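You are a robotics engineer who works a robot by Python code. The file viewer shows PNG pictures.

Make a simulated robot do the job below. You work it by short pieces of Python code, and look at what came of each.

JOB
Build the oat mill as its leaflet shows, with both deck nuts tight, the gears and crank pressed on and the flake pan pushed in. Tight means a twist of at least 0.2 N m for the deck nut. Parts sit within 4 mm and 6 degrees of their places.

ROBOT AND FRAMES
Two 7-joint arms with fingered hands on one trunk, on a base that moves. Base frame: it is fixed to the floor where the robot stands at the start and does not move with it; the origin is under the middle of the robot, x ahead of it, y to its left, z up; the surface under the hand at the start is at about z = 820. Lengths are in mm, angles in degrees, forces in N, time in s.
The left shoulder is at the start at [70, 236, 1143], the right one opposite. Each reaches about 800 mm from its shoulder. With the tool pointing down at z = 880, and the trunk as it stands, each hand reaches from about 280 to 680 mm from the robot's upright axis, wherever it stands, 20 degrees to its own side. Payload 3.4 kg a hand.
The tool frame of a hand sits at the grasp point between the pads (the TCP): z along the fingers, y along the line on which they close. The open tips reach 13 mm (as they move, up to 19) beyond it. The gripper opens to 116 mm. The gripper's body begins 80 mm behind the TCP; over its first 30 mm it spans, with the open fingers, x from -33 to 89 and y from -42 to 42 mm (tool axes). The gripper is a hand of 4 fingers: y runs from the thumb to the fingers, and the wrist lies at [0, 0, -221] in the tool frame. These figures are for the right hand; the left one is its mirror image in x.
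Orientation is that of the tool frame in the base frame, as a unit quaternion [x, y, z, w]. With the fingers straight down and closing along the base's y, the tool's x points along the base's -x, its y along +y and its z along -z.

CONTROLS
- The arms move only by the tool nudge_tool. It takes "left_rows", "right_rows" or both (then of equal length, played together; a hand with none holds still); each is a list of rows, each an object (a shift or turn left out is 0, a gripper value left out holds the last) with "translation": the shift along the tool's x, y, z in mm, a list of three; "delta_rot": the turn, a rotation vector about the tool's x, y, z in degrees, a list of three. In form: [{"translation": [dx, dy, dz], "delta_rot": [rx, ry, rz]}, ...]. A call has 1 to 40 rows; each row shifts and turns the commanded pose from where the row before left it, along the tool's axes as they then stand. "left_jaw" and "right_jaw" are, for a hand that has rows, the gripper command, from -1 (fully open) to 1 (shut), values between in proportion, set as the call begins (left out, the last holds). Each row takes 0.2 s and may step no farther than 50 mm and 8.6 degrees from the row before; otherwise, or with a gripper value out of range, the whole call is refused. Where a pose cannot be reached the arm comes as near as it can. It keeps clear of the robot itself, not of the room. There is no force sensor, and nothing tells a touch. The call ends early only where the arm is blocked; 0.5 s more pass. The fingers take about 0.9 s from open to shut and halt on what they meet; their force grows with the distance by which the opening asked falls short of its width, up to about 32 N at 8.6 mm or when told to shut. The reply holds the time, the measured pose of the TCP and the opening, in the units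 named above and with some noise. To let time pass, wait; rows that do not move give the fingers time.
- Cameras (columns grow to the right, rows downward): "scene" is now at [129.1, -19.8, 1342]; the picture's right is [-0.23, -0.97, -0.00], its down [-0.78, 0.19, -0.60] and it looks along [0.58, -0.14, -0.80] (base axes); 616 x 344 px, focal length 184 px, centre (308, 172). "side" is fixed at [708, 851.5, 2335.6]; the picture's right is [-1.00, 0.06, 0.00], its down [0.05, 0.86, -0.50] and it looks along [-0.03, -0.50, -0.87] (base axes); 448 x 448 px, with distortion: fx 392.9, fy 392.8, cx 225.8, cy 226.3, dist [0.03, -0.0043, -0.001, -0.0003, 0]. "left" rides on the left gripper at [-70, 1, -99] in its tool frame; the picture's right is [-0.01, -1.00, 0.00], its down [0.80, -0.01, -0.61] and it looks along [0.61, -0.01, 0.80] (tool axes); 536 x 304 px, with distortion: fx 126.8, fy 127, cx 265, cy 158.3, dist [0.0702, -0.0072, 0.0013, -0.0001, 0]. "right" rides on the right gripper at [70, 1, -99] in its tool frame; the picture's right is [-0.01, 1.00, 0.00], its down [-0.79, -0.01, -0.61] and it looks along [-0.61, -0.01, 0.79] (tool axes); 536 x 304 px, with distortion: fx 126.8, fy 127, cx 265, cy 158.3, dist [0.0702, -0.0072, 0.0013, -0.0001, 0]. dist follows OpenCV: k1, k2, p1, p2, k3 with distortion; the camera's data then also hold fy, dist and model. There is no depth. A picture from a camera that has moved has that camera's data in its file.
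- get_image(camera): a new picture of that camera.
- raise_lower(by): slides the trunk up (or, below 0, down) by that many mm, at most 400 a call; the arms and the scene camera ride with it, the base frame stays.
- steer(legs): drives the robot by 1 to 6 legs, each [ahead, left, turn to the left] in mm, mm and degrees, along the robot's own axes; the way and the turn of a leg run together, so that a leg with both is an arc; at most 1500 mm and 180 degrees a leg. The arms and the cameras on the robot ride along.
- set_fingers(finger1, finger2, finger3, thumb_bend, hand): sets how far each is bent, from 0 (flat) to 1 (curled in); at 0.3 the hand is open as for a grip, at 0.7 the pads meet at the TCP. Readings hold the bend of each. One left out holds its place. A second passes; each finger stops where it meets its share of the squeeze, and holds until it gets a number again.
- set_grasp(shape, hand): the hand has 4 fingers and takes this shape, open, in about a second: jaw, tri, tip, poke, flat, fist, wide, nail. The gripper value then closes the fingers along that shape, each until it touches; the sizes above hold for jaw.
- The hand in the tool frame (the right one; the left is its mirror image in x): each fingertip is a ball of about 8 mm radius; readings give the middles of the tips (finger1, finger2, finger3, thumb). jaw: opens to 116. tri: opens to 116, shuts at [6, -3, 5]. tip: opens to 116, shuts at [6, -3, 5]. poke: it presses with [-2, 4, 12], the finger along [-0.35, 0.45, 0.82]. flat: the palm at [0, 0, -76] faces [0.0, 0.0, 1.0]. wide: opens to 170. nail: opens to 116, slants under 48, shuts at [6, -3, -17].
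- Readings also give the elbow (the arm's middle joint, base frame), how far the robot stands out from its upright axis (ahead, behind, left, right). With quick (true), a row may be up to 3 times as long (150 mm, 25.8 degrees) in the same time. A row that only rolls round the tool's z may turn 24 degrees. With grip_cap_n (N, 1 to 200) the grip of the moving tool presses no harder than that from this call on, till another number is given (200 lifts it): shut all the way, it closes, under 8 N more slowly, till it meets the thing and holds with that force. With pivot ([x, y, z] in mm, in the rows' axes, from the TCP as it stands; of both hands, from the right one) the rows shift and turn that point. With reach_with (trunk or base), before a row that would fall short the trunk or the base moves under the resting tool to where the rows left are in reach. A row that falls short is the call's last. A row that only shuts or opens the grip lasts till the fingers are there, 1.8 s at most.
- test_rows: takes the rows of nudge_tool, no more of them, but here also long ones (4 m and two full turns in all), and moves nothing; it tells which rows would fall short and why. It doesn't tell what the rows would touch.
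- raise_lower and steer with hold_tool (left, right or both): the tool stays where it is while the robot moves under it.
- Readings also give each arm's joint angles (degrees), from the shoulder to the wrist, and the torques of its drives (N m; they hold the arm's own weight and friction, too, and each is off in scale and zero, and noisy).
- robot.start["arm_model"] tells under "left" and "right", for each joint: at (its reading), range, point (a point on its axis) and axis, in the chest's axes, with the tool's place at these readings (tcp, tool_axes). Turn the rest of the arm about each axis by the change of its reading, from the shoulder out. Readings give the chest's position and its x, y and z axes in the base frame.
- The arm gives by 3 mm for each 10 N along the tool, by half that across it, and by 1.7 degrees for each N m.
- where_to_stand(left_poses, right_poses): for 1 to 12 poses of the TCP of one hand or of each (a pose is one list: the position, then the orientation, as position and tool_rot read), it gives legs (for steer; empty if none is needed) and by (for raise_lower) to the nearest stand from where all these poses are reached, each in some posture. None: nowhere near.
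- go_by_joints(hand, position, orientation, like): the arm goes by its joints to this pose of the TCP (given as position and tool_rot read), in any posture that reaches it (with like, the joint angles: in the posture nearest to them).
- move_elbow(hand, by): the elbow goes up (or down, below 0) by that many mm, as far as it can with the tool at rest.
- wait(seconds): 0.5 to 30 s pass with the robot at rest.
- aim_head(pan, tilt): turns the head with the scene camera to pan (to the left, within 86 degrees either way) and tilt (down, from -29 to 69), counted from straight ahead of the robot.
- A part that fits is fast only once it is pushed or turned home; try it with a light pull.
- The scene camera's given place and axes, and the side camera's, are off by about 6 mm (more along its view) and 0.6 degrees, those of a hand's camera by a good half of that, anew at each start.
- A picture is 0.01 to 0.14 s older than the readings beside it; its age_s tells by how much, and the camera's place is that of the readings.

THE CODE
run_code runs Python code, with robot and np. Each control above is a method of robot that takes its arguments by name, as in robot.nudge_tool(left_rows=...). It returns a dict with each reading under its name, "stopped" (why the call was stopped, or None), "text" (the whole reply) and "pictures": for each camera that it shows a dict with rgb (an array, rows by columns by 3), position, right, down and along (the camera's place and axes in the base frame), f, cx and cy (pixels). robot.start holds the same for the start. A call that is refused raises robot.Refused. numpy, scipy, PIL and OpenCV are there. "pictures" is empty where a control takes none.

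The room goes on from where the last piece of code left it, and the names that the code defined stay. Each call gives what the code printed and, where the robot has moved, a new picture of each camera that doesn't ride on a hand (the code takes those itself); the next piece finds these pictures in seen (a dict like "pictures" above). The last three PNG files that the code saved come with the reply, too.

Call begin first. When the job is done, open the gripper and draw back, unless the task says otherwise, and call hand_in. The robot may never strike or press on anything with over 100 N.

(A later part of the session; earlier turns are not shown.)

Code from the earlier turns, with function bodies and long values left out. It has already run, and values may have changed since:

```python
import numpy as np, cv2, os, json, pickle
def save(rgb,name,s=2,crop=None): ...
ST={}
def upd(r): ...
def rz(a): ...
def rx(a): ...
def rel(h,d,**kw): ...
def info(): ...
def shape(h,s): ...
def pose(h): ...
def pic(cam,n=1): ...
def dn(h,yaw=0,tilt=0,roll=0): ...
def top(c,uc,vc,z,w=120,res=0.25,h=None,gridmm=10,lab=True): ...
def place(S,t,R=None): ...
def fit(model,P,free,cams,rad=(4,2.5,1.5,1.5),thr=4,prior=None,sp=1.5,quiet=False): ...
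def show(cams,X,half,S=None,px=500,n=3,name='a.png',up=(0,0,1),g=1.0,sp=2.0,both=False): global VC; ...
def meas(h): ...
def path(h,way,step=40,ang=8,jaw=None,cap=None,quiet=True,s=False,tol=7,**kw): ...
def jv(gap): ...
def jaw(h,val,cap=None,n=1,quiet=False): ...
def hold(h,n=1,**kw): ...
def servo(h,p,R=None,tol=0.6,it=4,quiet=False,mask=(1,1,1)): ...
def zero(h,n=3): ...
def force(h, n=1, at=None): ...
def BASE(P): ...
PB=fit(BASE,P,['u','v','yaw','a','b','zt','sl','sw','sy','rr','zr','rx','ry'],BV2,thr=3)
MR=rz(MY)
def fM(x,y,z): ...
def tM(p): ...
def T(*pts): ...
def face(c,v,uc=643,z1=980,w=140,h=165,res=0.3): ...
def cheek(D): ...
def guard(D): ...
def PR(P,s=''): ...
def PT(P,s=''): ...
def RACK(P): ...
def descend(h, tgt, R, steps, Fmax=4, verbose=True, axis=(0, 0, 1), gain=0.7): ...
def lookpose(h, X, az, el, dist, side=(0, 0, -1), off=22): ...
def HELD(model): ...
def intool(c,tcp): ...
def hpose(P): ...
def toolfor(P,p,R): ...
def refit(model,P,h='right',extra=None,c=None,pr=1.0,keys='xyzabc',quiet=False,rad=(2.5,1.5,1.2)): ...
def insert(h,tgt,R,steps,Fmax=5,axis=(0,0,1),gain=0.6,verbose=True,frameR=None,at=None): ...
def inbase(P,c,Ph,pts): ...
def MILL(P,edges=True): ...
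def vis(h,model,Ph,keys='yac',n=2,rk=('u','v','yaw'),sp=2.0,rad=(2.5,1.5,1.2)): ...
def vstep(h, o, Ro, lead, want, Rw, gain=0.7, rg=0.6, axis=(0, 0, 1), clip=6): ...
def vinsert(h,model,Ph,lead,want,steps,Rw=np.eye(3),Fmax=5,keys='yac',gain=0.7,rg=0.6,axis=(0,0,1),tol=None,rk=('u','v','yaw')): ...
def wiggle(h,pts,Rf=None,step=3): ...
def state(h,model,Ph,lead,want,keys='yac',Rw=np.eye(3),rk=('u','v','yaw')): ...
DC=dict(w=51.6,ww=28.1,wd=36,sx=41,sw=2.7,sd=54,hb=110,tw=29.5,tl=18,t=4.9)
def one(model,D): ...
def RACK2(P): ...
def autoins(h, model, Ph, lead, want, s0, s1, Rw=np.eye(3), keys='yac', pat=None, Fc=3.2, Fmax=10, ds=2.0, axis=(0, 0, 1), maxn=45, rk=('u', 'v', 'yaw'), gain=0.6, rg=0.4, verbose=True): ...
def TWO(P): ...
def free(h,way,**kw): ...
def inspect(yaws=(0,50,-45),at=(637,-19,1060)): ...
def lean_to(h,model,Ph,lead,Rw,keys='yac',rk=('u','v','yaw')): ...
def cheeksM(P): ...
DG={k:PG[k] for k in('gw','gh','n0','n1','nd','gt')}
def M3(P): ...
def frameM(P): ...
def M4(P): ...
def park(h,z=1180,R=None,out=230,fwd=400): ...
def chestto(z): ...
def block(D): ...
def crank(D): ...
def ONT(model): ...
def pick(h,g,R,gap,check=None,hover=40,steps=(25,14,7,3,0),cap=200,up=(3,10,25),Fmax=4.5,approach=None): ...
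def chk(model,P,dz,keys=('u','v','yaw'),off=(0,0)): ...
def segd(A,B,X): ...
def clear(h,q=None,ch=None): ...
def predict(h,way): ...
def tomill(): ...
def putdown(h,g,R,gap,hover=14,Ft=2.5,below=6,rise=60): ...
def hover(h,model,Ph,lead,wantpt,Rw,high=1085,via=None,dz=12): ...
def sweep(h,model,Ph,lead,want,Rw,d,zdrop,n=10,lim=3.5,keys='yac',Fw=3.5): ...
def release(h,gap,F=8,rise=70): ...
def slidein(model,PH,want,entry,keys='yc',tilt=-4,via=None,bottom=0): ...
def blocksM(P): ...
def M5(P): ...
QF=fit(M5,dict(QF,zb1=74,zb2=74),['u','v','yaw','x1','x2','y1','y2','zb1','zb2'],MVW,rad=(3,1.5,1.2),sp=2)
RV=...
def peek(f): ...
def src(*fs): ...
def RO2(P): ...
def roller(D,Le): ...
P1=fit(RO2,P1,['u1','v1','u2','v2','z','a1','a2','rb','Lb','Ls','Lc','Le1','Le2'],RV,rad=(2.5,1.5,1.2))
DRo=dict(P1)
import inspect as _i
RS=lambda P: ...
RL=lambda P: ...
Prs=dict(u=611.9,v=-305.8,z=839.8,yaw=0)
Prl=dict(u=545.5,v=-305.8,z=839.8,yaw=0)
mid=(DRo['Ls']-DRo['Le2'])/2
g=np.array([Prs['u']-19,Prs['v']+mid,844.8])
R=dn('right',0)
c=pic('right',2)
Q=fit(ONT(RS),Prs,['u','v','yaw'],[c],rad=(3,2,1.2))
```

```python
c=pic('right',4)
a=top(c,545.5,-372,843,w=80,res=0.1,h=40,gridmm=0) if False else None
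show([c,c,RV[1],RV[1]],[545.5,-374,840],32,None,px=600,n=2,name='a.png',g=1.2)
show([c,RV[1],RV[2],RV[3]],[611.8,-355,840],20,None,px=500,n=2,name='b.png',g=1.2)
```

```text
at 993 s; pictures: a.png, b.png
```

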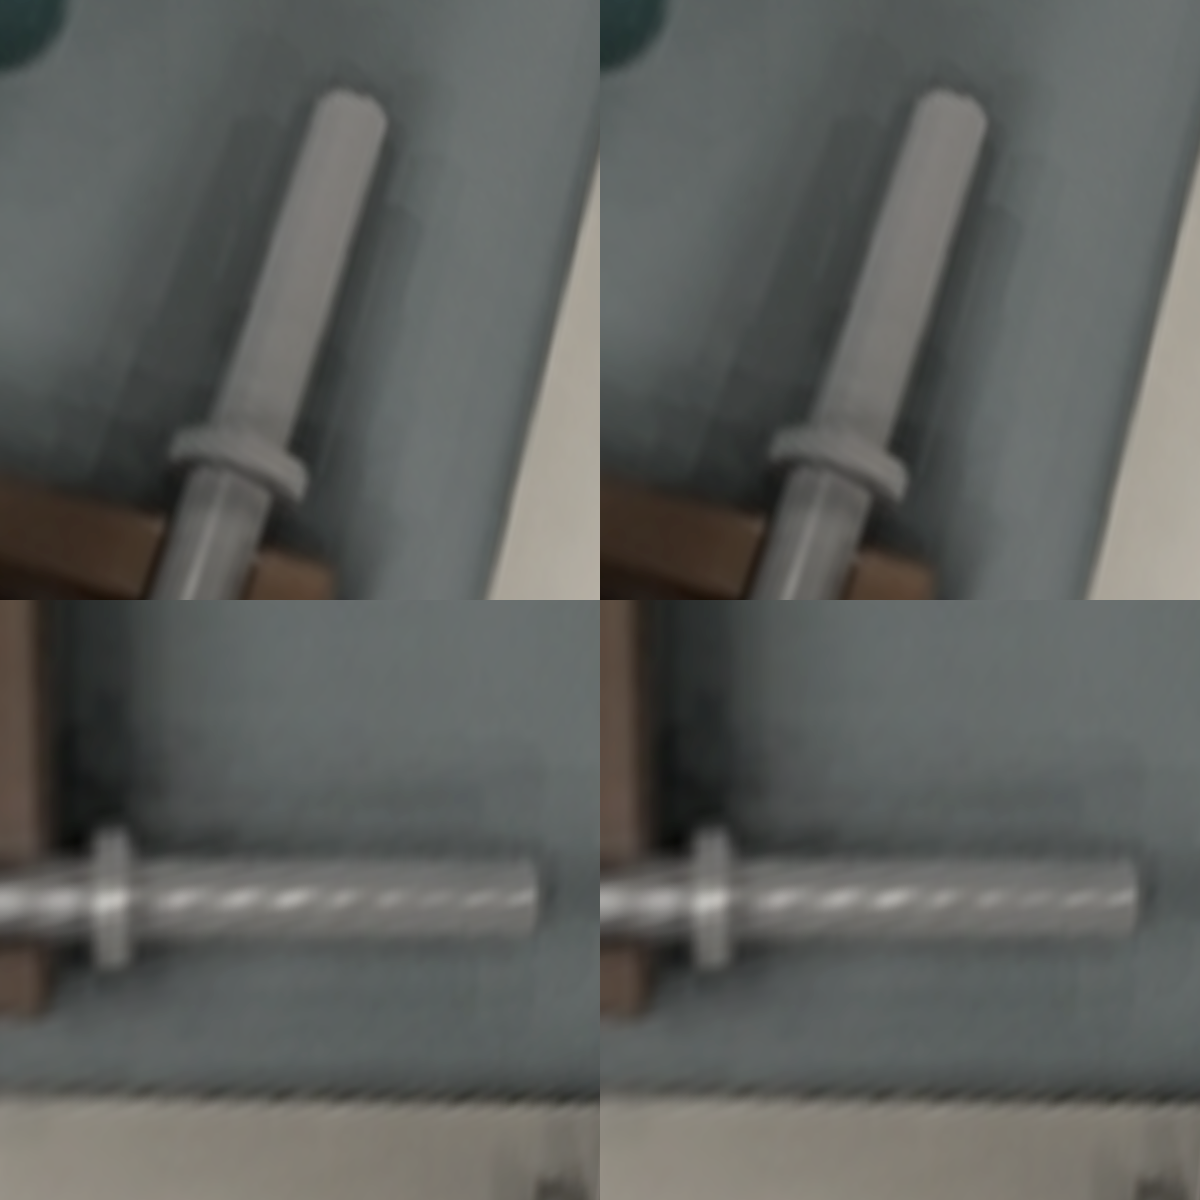

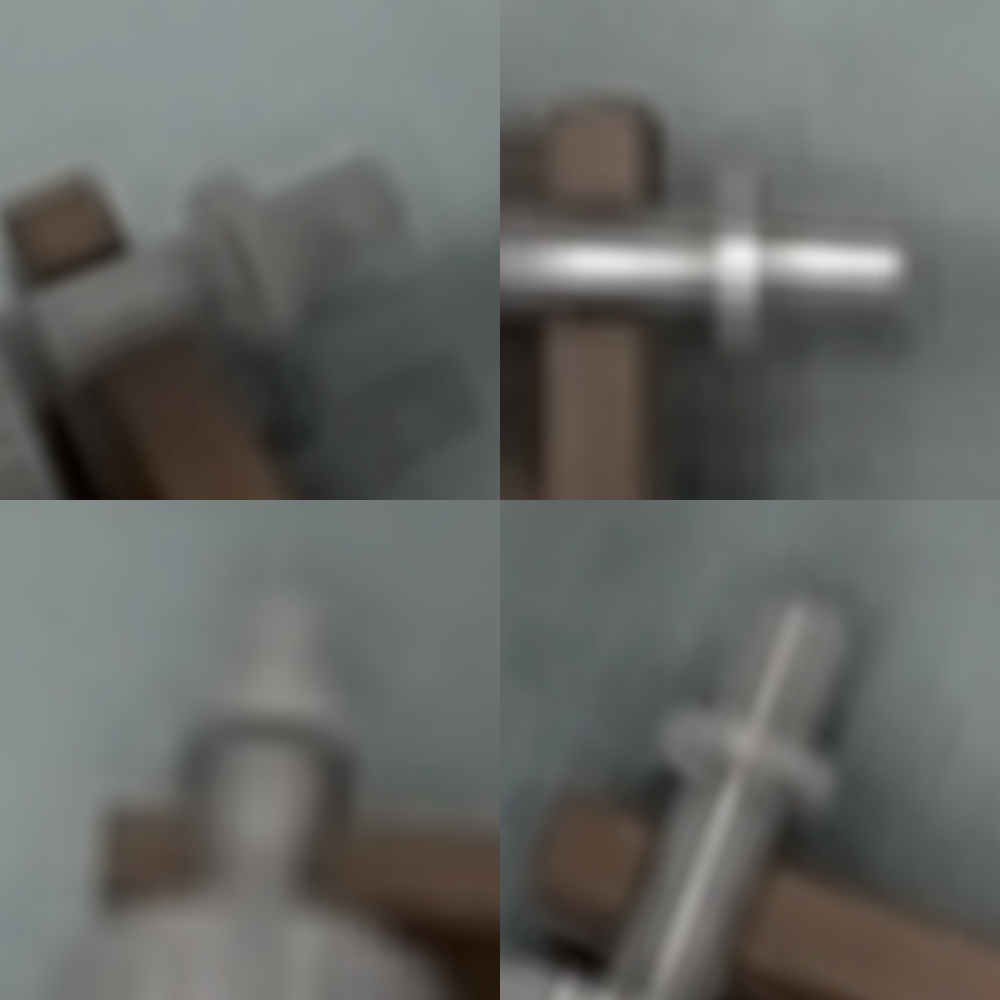

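```python
def fingers(h,**kw):
    r=robot.set_fingers(hand=h,**kw);upd(r);print('bend',ST[h+'_bend'],'gap',ST[h+'_finger_gap'],'tips',ST[h+'_fingertips'])
g=np.array([611.7-18.6,-305.75+mid,844.8])
print(descend('right',g,R,[25,16,9,4,0]))
m=servo('right',g,R,tol=0.6,it=3);print(force('right'))
c=pic('right',2)
Q=fit(ONT(RS),Prs,['u','v','yaw'],[c],rad=(3,2,1.2))
tips=np.array(ST['right_fingertips']);p,Rt=c['tcp']
print([ (p+Rt@t).round(1) for t in tips])
show([c],[600,-313,840],80,ONT(RS)(Q),px=900,n=1)
```

```text
s 25 e [ 1.   0.4 24.9] F [-0.1 -0.2  1.8]
 s 16 e [-1.  -0.2 14.7] F [-0.   0.2  0.9]
 s 9 e [-1.4 -0.2  8.6] F [ 0.1 -0.3  1.2]
 s 4 e [0.4 0.1 5. ] F [ 0.1 -0.2  0.4]
 s 0 e [-0.5  0.2 -0. ] F [-0.2 -0.8  3.6]
True
servo right [ 592.6 -313.4  844.8] e [ 0.5 -0.2  0. ] [-0.1 -0.1  0.2] n 0
[-0.2 -0.8  3.6]
fit u=611.5(0.2) v=-305.9(0.2) yaw=-0.6(0.3) n 203 med 0.15
[array([ 573.8, -247.5,  840.9]), array([ 610.9, -247.6,  839.9]), array([ 611.5, -378.7,  839.8]), array([ 574.1, -380.4,  838.9])]
at 997 s; pictures: scene, side, a.png
```

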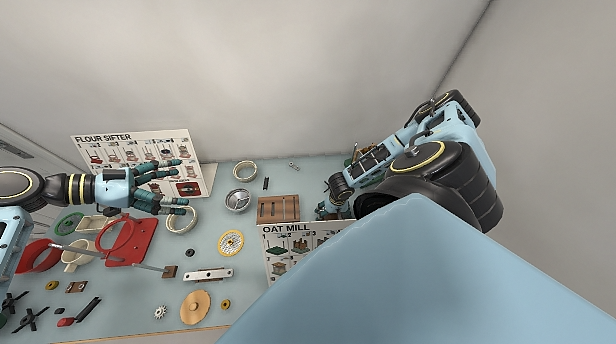

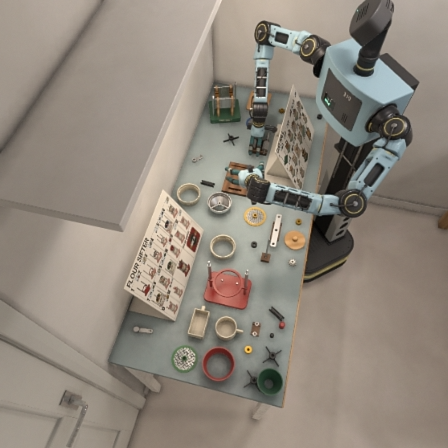

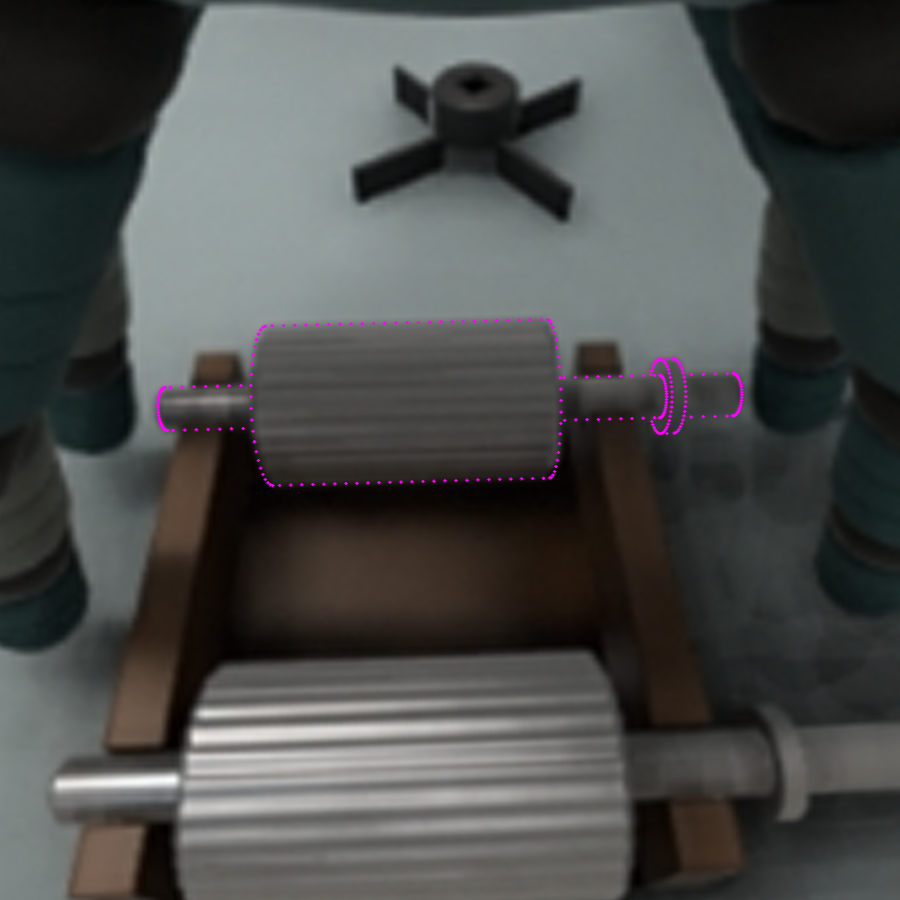

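```python
rel('right',(0.4,0,0.5));zero('right')
fingers('right',finger2=0.39,finger3=0.39)
hold('right',2);print(force('right'),ST['right_fingertips'])
c0=pic('right',2);m=meas('right')
print(descend('right',m[0],R,[2,5,9],Fmax=10))
c=pic('right',2);print(ST['right_fingertips'])
p,Rt=c0['tcp'];RD=Rt.T@rz(0)
t=Rt.T@(np.array([611.6,-305.8,839.8])-p)
RD=dn('right',0).T
RSH=HELD(RS);PH=dict(x=t[0],y=t[1],z=t[2],a=0,b=0,c=0,R0=RD)
PH=refit(RSH,PH,c=c,keys='xyzac')
show([c0,c],[605,-313,845],80,place(RSH(PH),*c['tcp']),px=800,n=2)
```

```text
bend [0.3, 0.35, 0.33, 0.23] gap 117.4 tips [[19.0, 65.9, 4.1], [-19.2, 58.5, 4.3], [-19.3, -60.3, 2.3], [18.3, -67.0, 5.8]]
[-0.1  0.8 -2.1] [[19.0, 65.9, 4.1], [-18.7, 57.1, 3.9], [-19.4, -63.0, 2.7], [18.3, -67.0, 5.8]]
 s 2 e [-0.1 -1.   0.8] F [-0.1 -0.2 -2.4]
 s 5 e [-0.3  0.8  5.2] F [ 0.1  0.2 -5.3]
 s 9 e [ 0.1 -0.5 11. ] F [ 0.2 -0.  -3.8]
True
[[19.0, 65.9, 4.1], [-18.8, 55.9, 4.4], [-19.8, -64.0, 2.1], [18.3, -67.0, 5.8]]
fit x=-17.6(0.5) y=5.1(0.2) z=4.6(0.5) a=0.2(0.7) c=0.1(0.5) n 225 med 0.14
at 1003 s; pictures: scene, side, a.png
```

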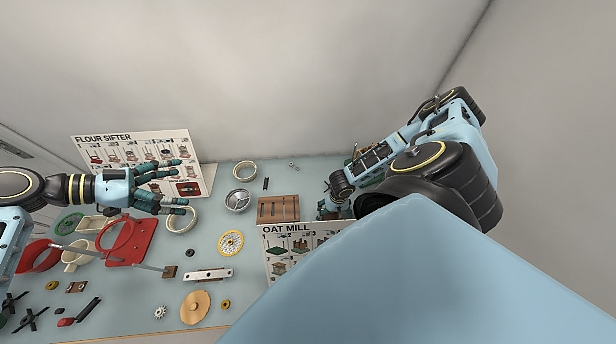

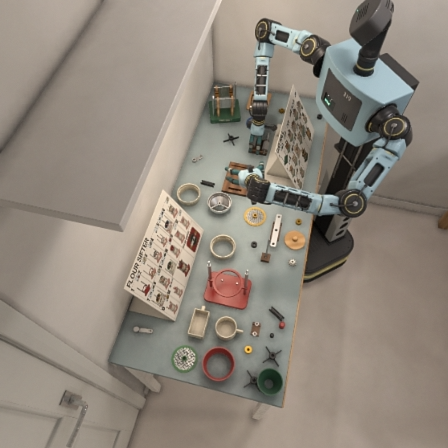

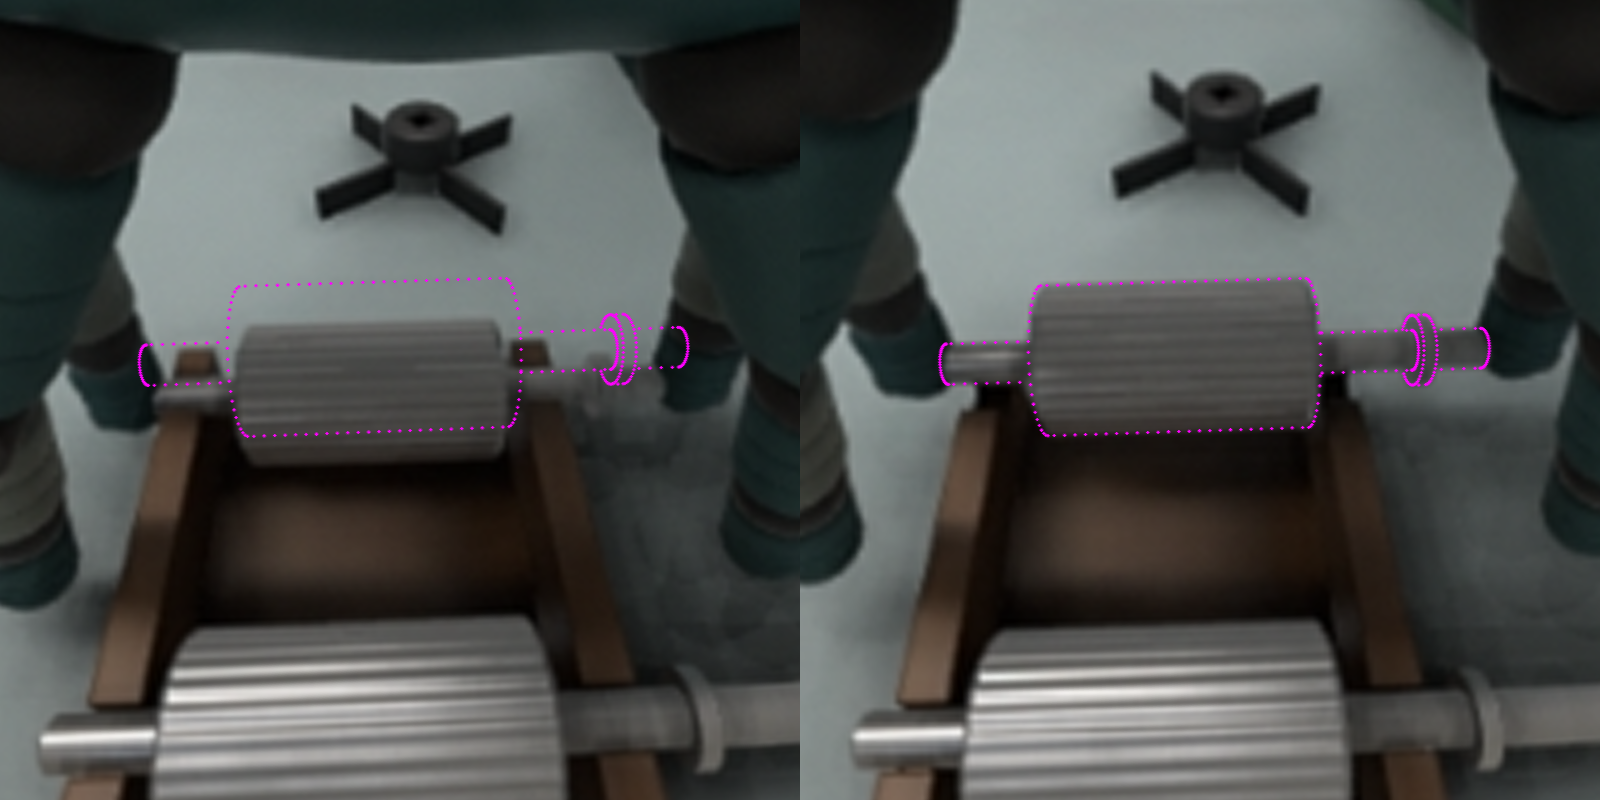

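```python
for i in range(4):
    hold('right',4);c=pic('right',2);PH=refit(RSH,PH,c=c,keys='xyzac');print(ST['right_fingertips'],force('right'))
```

```text
fit x=-17.7(0.4) y=5.1(0.2) z=4.8(0.5) a=0.2(0.6) c=0.1(0.5) n 232 med 0.14
[[19.0, 65.9, 4.1], [-18.8, 55.9, 4.4], [-19.8, -64.0, 2.1], [18.3, -67.0, 5.8]] [-0.1 -0.3 -2.1]
fit x=-17.8(0.4) y=5.1(0.2) z=4.8(0.5) a=0.2(0.6) c=0.1(0.5) n 224 med 0.13
[[19.0, 65.9, 4.1], [-18.8, 55.9, 4.4], [-19.8, -64.0, 2.1], [18.3, -67.0, 5.8]] [ 0.1 -0.  -3. ]
fit x=-17.8(0.4) y=5.1(0.2) z=4.9(0.5) a=0.3(0.6) c=0.2(0.5) n 233 med 0.14
[[19.0, 65.9, 4.1], [-18.8, 55.9, 4.4], [-19.8, -64.0, 2.1], [18.3, -67.0, 5.8]] [ 0.  -0.1 -2.6]
fit x=-17.8(0.4) y=5.1(0.2) z=4.9(0.5) a=0.3(0.6) c=0.2(0.5) n 233 med 0.14
[[19.0, 65.9, 4.1], [-18.8, 55.9, 4.4], [-19.8, -64.0, 2.1], [18.3, -67.0, 5.8]] [ 0.2 -0.2 -2.9]
at 1006 s; pictures: scene, side
```

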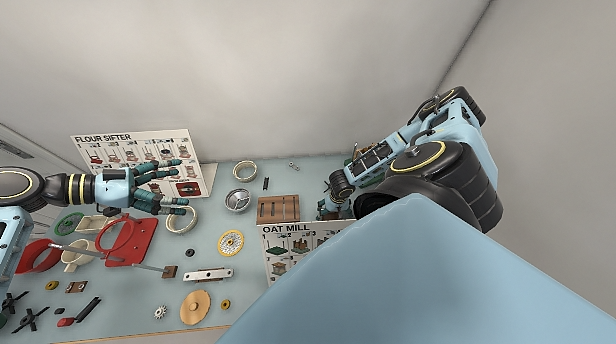

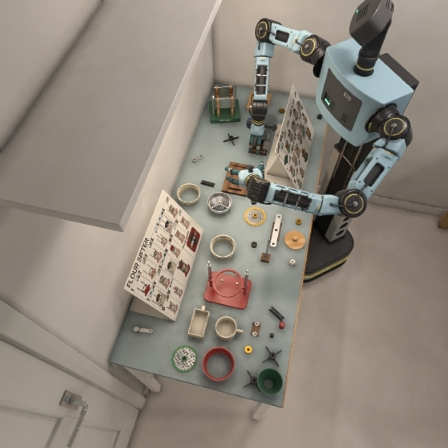

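```python
xm=(QF['x1']+QF['x2'])/2
want=np.array([15.5+xm,0,87]);I3=np.eye(3)
tg,Rt=toolfor(PH,fM(*(want+[0,0,32])),MR)
way=[(np.r_[pose('right')[0][:2],900],R),([680,-350,1020],dn('right',-30)),(np.r_[tg[:2],1025],Rt)]
predict('right',way)
free('right',way,step=14,ang=4)
c=pic('right',2);PH=refit(RSH,PH,c=c,keys='xyzac');print(ST['right_fingertips'])
tg,Rt=toolfor(PH,fM(*(want+[0,0,32])),MR)
free('right',[(tg+[0,0,4],Rt)],step=12);servo('right',tg,Rt,tol=1.0);zero('right')
e,F,PH,c=state('right',RSH,PH,(0,0,0),want,keys='xyzac')
show([c],fM(0,0,100),85,None,px=900,n=1)
show([c],fM(0,0,100),85,MILL(PB)+place(RSH(PH),*c['tcp']),px=900,n=1,name='b.png')
```

```text
predict True [ 53. 108. -86.  94. 100. -58.   6.] {'up': 197, 'el': 196, 'fore': 76, 'hand': 72, 'cam': 56, 'wall': 67}
fit x=-18.7(0.7) y=4.7(0.4) z=6.5(0.8) a=0.5(0.9) c=0.2(0.8) n 207 med 0.21
[[19.0, 65.9, 4.1], [-18.8, 55.9, 4.4], [-19.8, -64.0, 2.1], [18.3, -67.0, 5.8]]
servo right [ 798.3 -498.9  975.5] e [ 0.2  0.4 -0.1] [0.  0.1 0.2] n 2
 e [-0.3 -0.6 32.5] rot [-0.1 -0.  -0.3] F [-0.   0.1 -0.3] cmd-meas [0.6 0.6 1.3]
at 1017 s; pictures: scene, side, a.png, b.png
```

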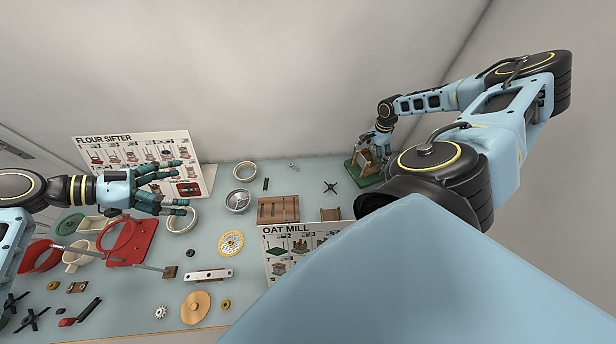

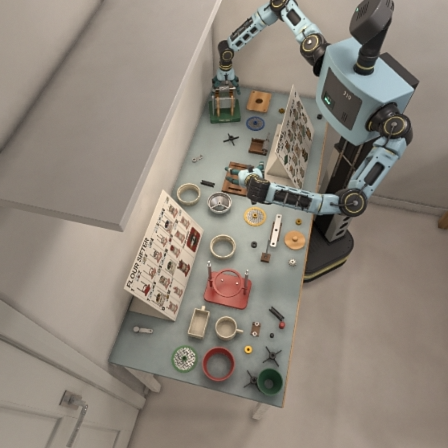

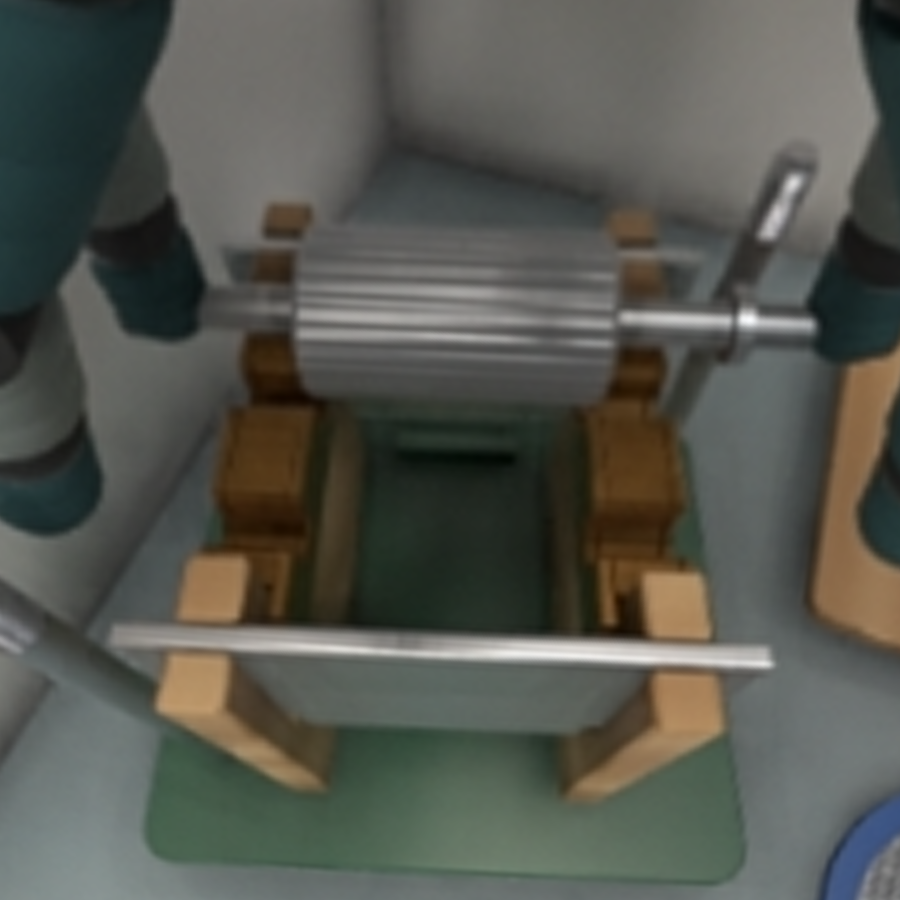

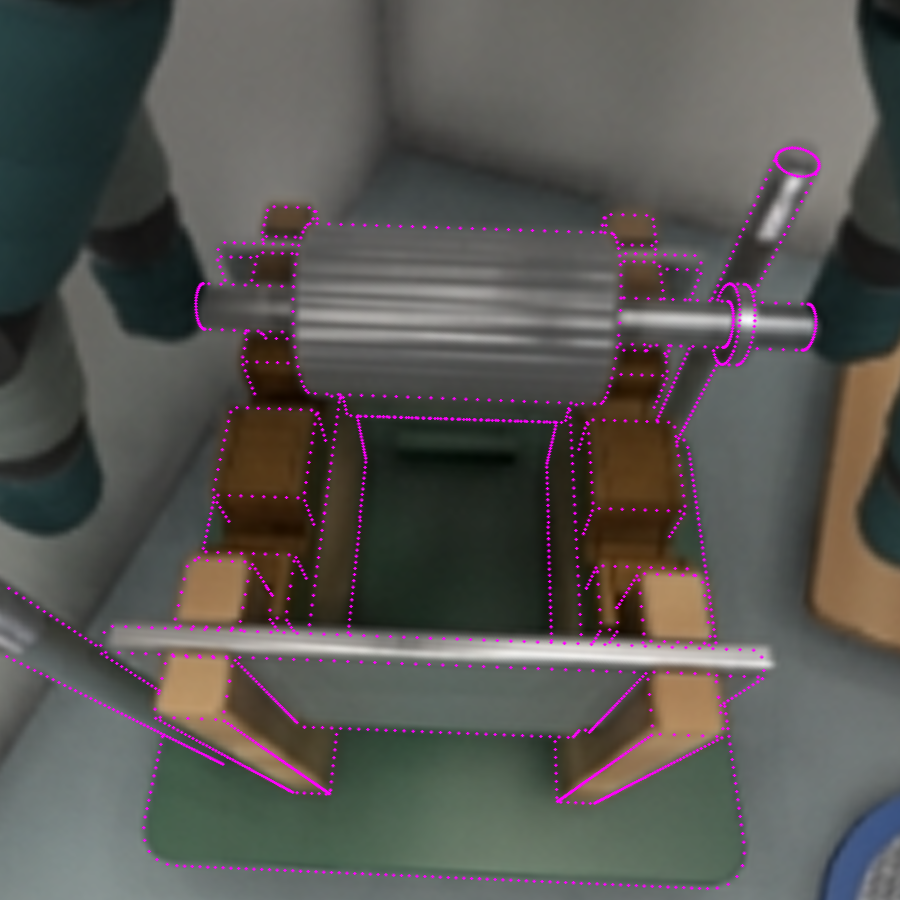

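```python
PH['x']=-18.5;PH['z']=5.9
want=np.array([15.5+xm,0.3,87])
ok,PH,c,P=vinsert('right',RSH,PH,(0,0,0),want,[27],tol=0.5,keys='yzac')
ok,PH,c,P=vinsert('right',RSH,PH,(0,0,0),want,[24,22,20,17,14,12,10],keys='yzac',Fmax=4)
print(PH)
show([c],fM(0,0,95),75,None,px=900,n=1)
```

```text
s 27 e [ 0.   0.2 27. ] rot [0.4 0.  0.1] F [-0.4  0.3  0.3]
 s 24 e [-0.1 -0.3 24.3] rot [0.4 0.  0.4] F [-0.5 -0.5  1.7]
 s 22 e [-0.4 -0.  20.6] rot [-0.5  0.  -0.2] F [-0.2  0.5 -1.5]
 s 20 e [-0.2  0.3 21.5] rot [ 0.  -0.2  0.2] F [-0.3  0.2  0. ]
 s 17 e [ 1.  -0.9 16.3] rot [ 0.2 -0.1  0.2] F [-0.1  0.3 -0.3]
 s 14 e [-0.2  0.2 14.5] rot [ 0.1  0.  -0.3] F [-0.3  0.  -0.3]
 s 12 e [ 1.1 -0.5 10.6] rot [-0.1 -0.  -0.3] F [-0.6 -0.3  1.5]
 s 10 e [ 0.  -0.2 11.4] rot [-0.1  0.1  0.2] F [-0.1 -0.  -1. ]
{'x': -18.5, 'y': 4.933503560170799, 'z': 6.496291731124876, 'a': 0.11250009372684593, 'b': 0, 'c': 0.0516474040592146, 'R0': array([[-1.,  0., -0.],
       [ 0.,  1.,  0.],
       [ 0.,  0., -1.]])}
at 1023 s; pictures: scene, side, a.png
```

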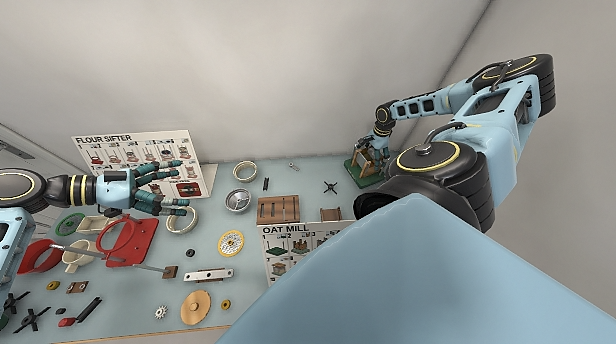

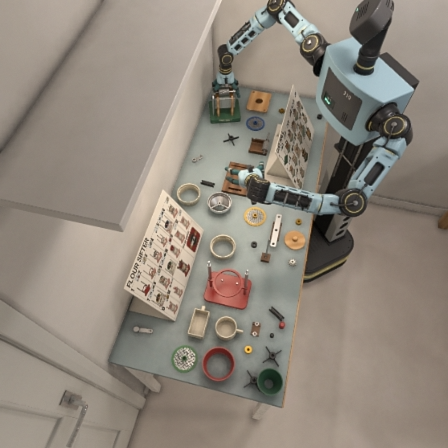

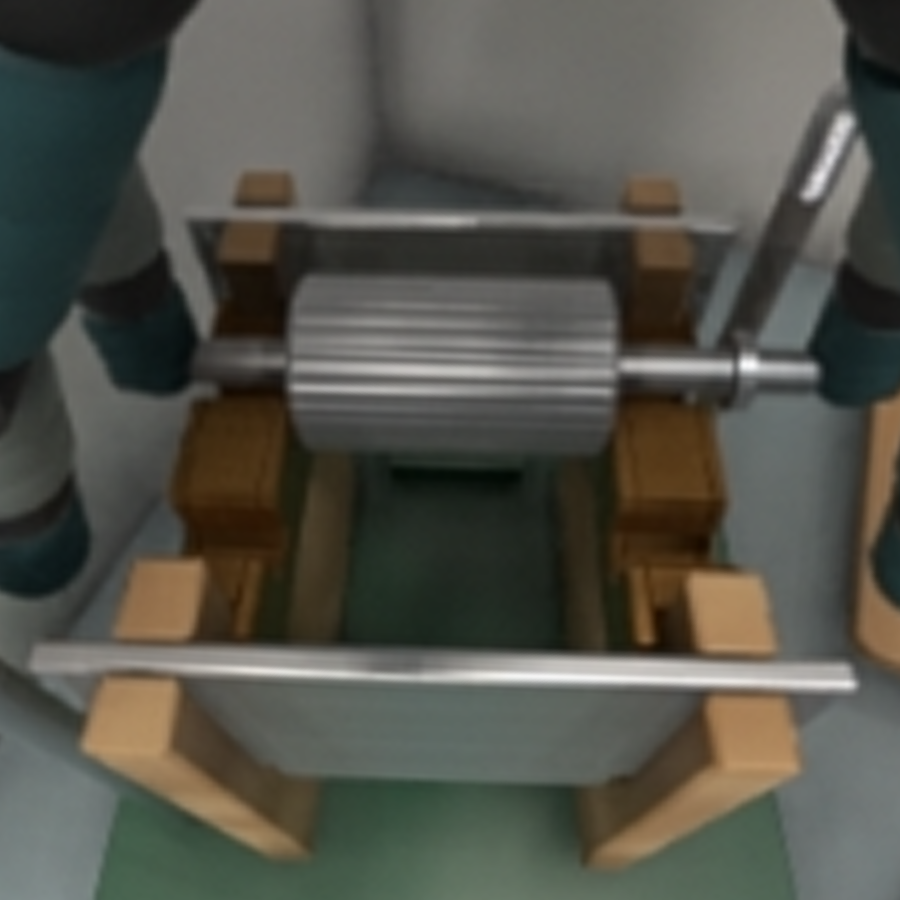

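```python
want=np.array([15.5+xm,0.4,87])
ok,PH,c,P=vinsert('right',RSH,PH,(0,0,0),want,[8.5,7,5.5,4,2.5,1,0,-1],keys='yzac',Fmax=4,gain=0.5,rg=0.3)
print(PH,ST['right_fingertips'])
show([c],fM(0,0,95),75,None,px=900,n=1)
```

```text
s 8.5 e [-0.5  0.1  9.2] rot [-0.2  0.1  0.2] F [-0.4 -0.3  1.4]
 s 7 e [-0.4 -0.3  7.1] rot [-0.3  0.1  0.2] F [-0.1 -0.4  1.5]
 s 5.5 e [-0.1  0.2  4.5] rot [-0.2  0.1 -0.2] F [-0.5  0.2  0.1]
 s 4 e [-0.1  0.2  4.4] rot [-0.2  0.1 -0.4] F [-0.3  0.5 -0.7]
 s 2.5 e [ 0.  -0.1  2.2] rot [-0.1  0.1 -0.4] F [-0.9 -0.3  1.3]
 s 1 e [-0.2 -0.   1.3] rot [-0.   0.2 -0. ] F [-0.7 -0.2  1.5]
 s 0 e [-0.4  0.2  1.3] rot [ 0.3 -0.   0. ] F [0.1 0.4 2.3]
 s -1 e [0.2 0.  0.1] rot [-0.9 -0.1 -0.9] F [-0.1 -0.3  3.5]
{'x': -18.5, 'y': 4.517186133151529, 'z': 5.668372999456971, 'a': 1.4065293011267126, 'b': 0, 'c': 1.1400816516761938, 'R0': array([[-1.,  0., -0.],
       [ 0.,  1.,  0.],
       [ 0.,  0., -1.]])} [[19.0, 65.9, 4.1], [-18.8, 55.9, 4.4], [-19.8, -64.0, 2.1], [18.3, -67.0, 5.8]]
at 1027 s; pictures: scene, side, a.png
```

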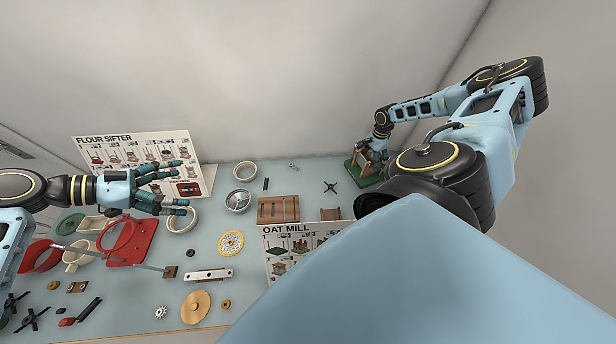

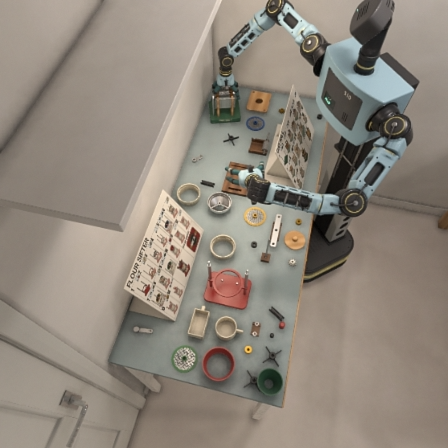

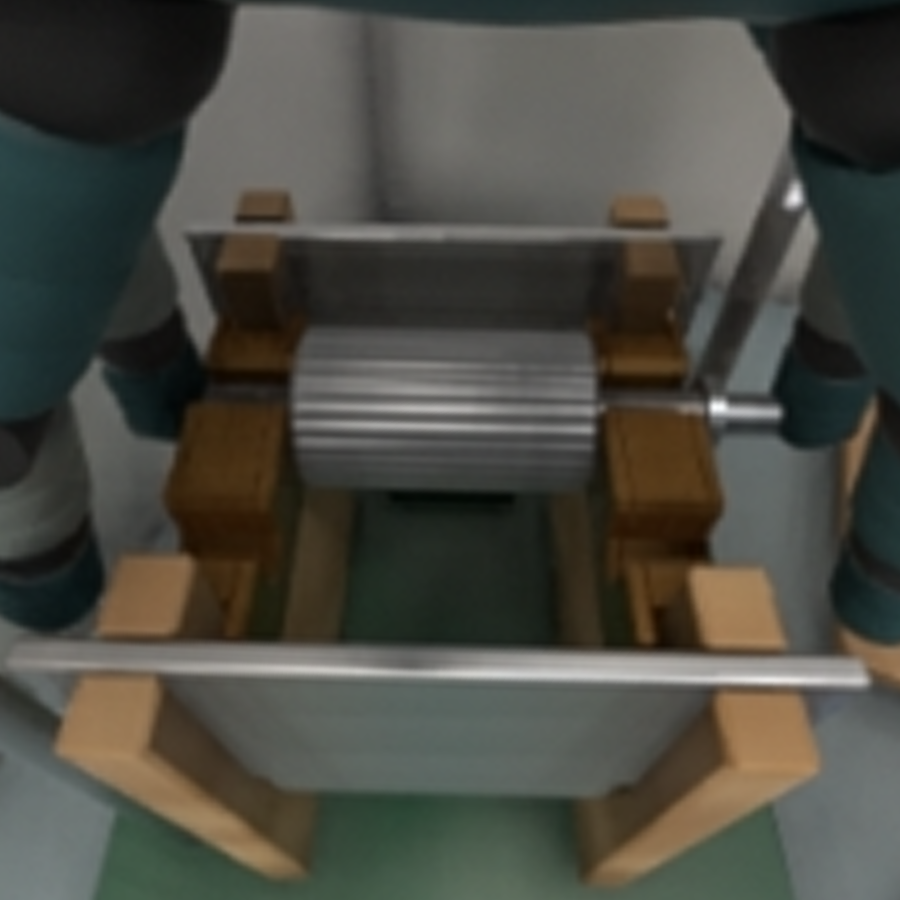

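```python
fingers('right',finger2=0.3,finger3=0.3)
hold('right',1)
m=meas('right');print(descend('right',m[0],m[1],[6,16,30],Fmax=8,verbose=False));rel('right',(0,0,25),step=15)
jaw('right',-1,cap=200,quiet=True)
c=pic('right',3)
def RM(P,k='2',mod=None): return place((mod or RS)(P),(P['rx'+k],P['ry'+k],P['rz'+k]),rz(P['ra'+k])@rx(P['rb'+k]))
def M6(P): return BASE(P)+place(frameM(P)+blocksM(P)+RM(P),(P['u'],P['v'],P['zt']),rz(P['yaw']))
QF.update(rx2=15.5+xm,ry2=0,rz2=87,ra2=0,rb2=0)
Q=fit(M6,QF,['u','v','yaw','ry2','rz2','rb2'],[c],rad=(2.5,1.5,1.2),thr=3,sp=2)
show([c],fM(0,0,95),75,M6(Q),px=900,n=1,both=True)
```

```text
bend [0.3, 0.26, 0.3, 0.23] gap 117.4 tips [[19.0, 65.9, 4.1], [-18.9, 70.0, 2.1], [-18.6, -65.6, 1.1], [18.3, -67.0, 5.8]]
True
fit u=803.1(0.1) v=-499.1(0.1) yaw=-71.4(0.1) ry2=1.1(0.3) rz2=86.5(0.5) rb2=-1.0(1.0) n 1550 med 0.22
at 1034 s; pictures: scene, side, a.png
```

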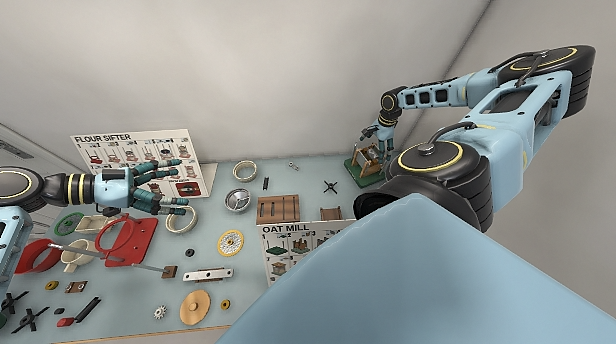

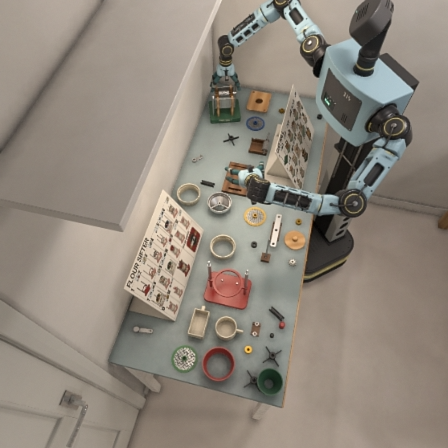

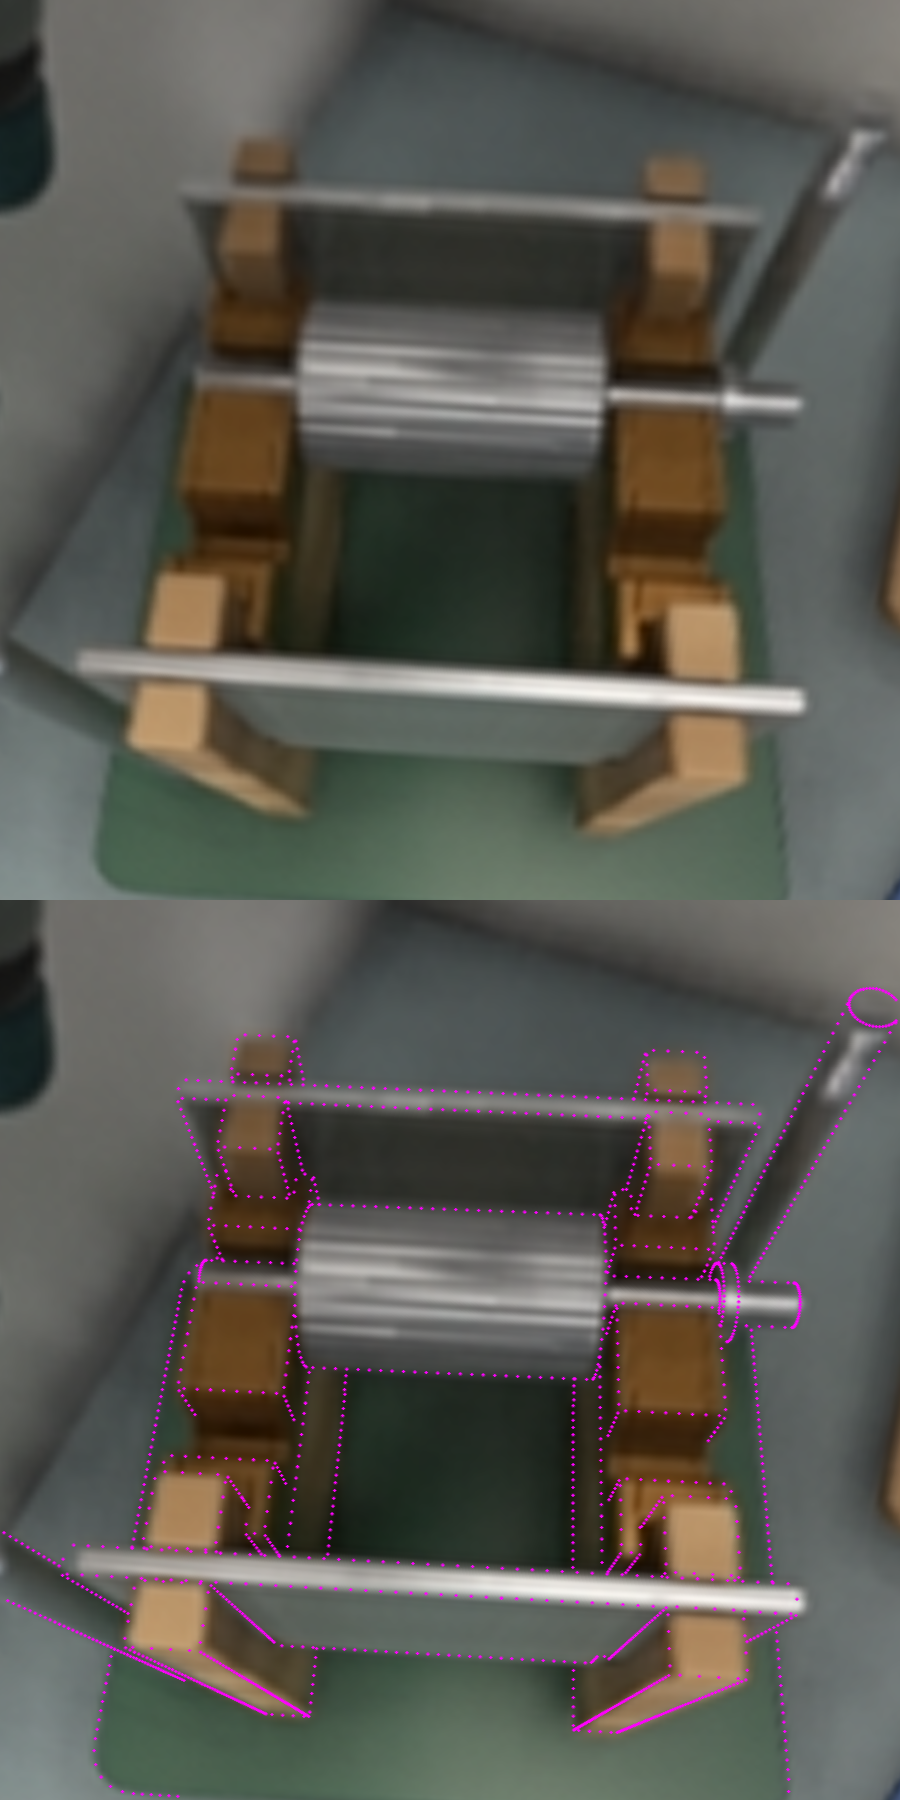

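```python
QF.update(ry2=Q['ry2'],rz2=86.7)
STATIC=frameM(QF)+blocksM(QF)+RM(QF)
R=dn('right',0)
midL=(DRo['Ls']-DRo['Le1'])/2
g=np.array([Prl['u']+18.6,Prl['v']+midL,842])
way=[([690,-380,1030],dn('right',-35)),(g+[25,0,110],R),(g+[0,0,60],R)]
predict('right',way+[(g,R)])
free('right',way)
fingers('right',finger1=0.17,thumb_bend=0.15)
hold('right',2);print(ST['right_fingertips'],ST['right_bend'])
c=pic('right',2)
Q=fit(ONT(RL),Prl,['u','v','yaw'],[c],rad=(3,2,1.2))
save(c['rgb'],'a.png',3)
```

```text
predict True [  33.   79. -100.  120.   34.  -45.   17.] {'up': 185, 'el': 179, 'fore': 46, 'hand': 42, 'cam': 27, 'wall': 66}
bend [0.18, 0.29, 0.3, 0.16] gap 141.6 tips [[19.5, 77.0, -1.0], [-18.6, 67.3, 4.0], [-19.1, -65.2, 5.1], [17.7, -79.4, -1.2]]
[[19.5, 77.0, -1.0], [-18.6, 67.3, 4.0], [-19.1, -65.2, 5.1], [17.7, -79.4, -1.2]] [0.18, 0.29, 0.3, 0.16]
fit u=546.6(0.2) v=-305.3(0.2) yaw=-0.1(0.2) n 335 med 0.17
at 1039 s; pictures: scene, side, a.png
```

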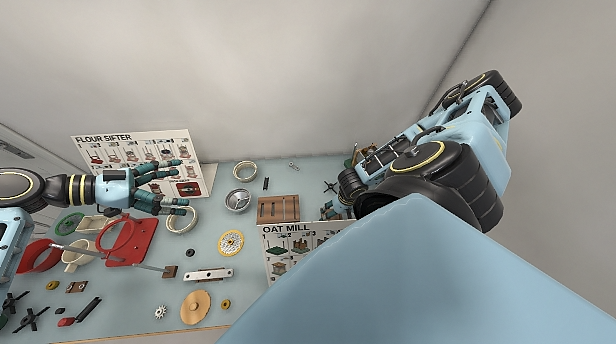

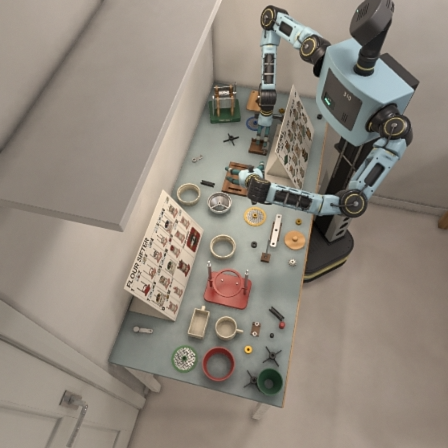

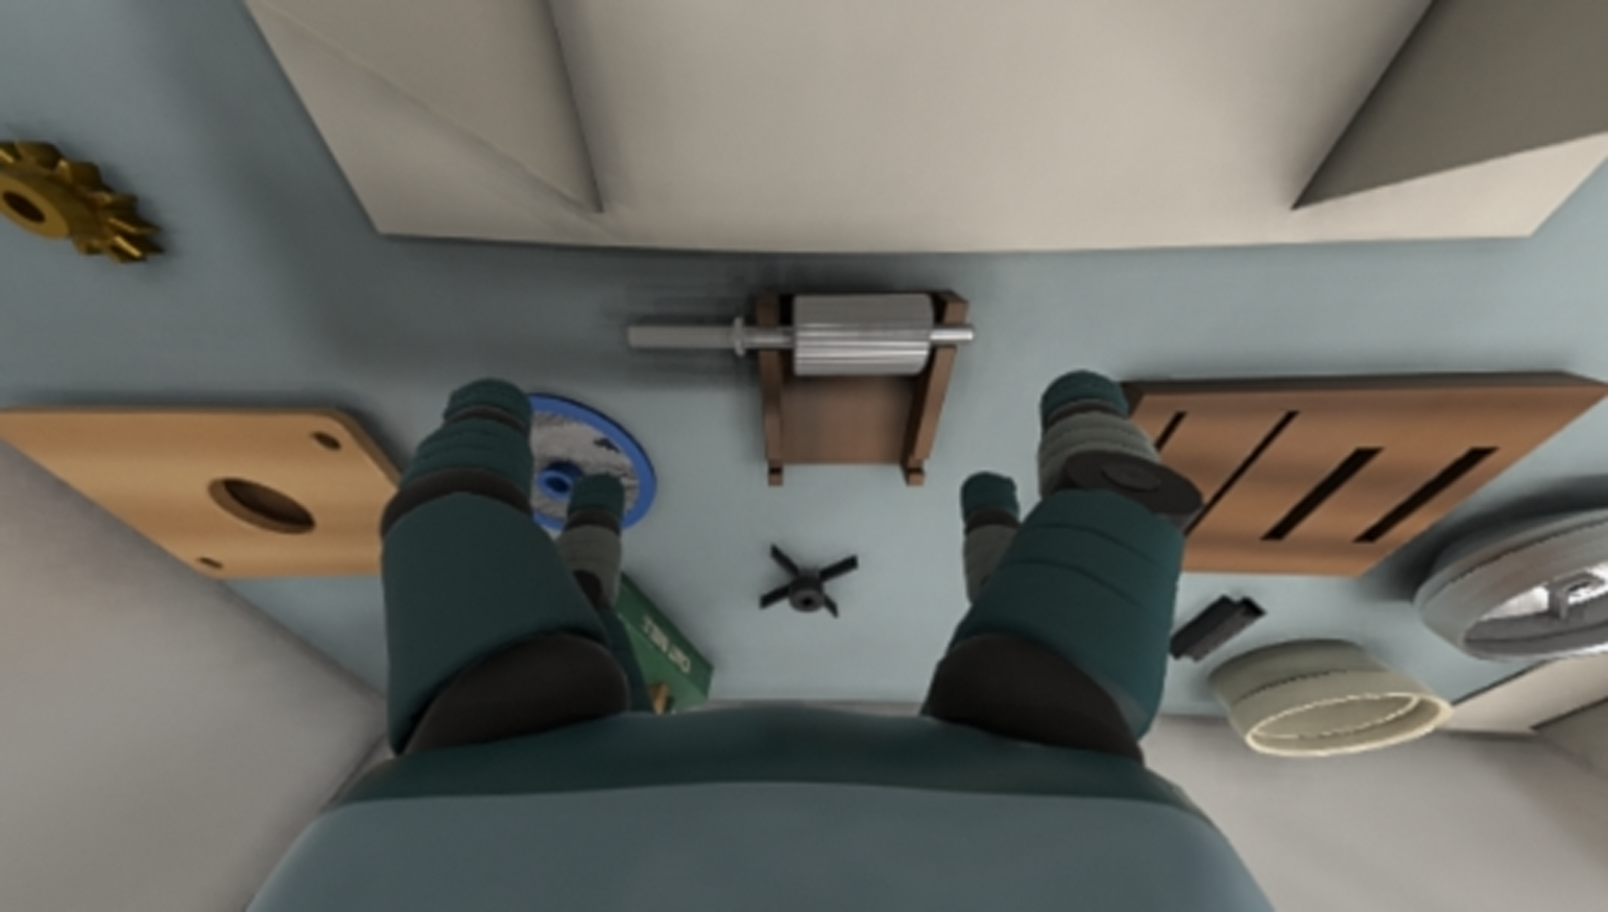

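```python
fingers('right',finger1=0.10,thumb_bend=0.11,finger2=0.10,finger3=0.10)
hold('right',2);print(ST['right_fingertips'],ST['right_bend'])
g=np.array([545.8+18.6,-305.6+midL+0.5,840.0])
servo('right',g+[0,0,30],R,tol=1.0);zero('right')
print(descend('right',g,R,[20,12,6,3,0]))
m=servo('right',g,R,tol=0.6,it=3);print(force('right'))
c=pic('right',2)
Q=fit(ONT(RL),Prl,['u','v','yaw'],[c],rad=(3,2,1.2))
tips=np.array(ST['right_fingertips']);p,Rt=c['tcp']
print([ (p+Rt@t).round(1) for t in tips])
show([c],[548,-330,840],105,ONT(RL)(Q),px=1000,n=1)
```

```text
bend [0.11, 0.11, 0.11, 0.0] gap 151.9 tips [[19.7, 84.0, -5.3], [-19.4, 84.0, -4.3], [-20.2, -83.0, -5.0], [17.7, -82.9, -4.2]]
[[19.7, 84.0, -5.3], [-19.4, 84.0, -4.3], [-19.0, -84.0, -5.0], [17.7, -82.9, -4.2]] [0.11, 0.1, 0.11, 0.0]
servo right [ 563.7 -328.8  870. ] e [ 0.7 -0.2  0. ] [-0.   0.  -0.1] n 2
 s 20 e [ 0.1  0.2 20.1] F [-0.1  0.1  0.6]
 s 12 e [-0.2 -0.  11.8] F [-0.3 -0.6  3.4]
 s 6 e [0.1 2.  5.8] F [-0.1 -0.6  2.6]
 s 3 e [-0.3 -0.1  4.1] F [ 0.   0.3 -0.5]
 s 0 e [-0.1 -0.4 -0.4] F [-0.1 -0.6  3.2]
True
servo right [ 564.8 -329.8  840.1] e [-0.4  0.8 -0.1] [-0.  -0.2 -0.1] n 3
[-0.6  0.  -0.5]
fit u=546.7(0.1) v=-305.3(0.1) yaw=-0.2(0.1) n 338 med 0.21
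[array([ 545.2, -245.8,  846. ]), array([ 584.3, -245.8,  844.7]), array([ 583.8, -413.8,  844.6]), array([ 547.1, -412.7,  844.1])]
at 1048 s; pictures: scene, side, a.png
```

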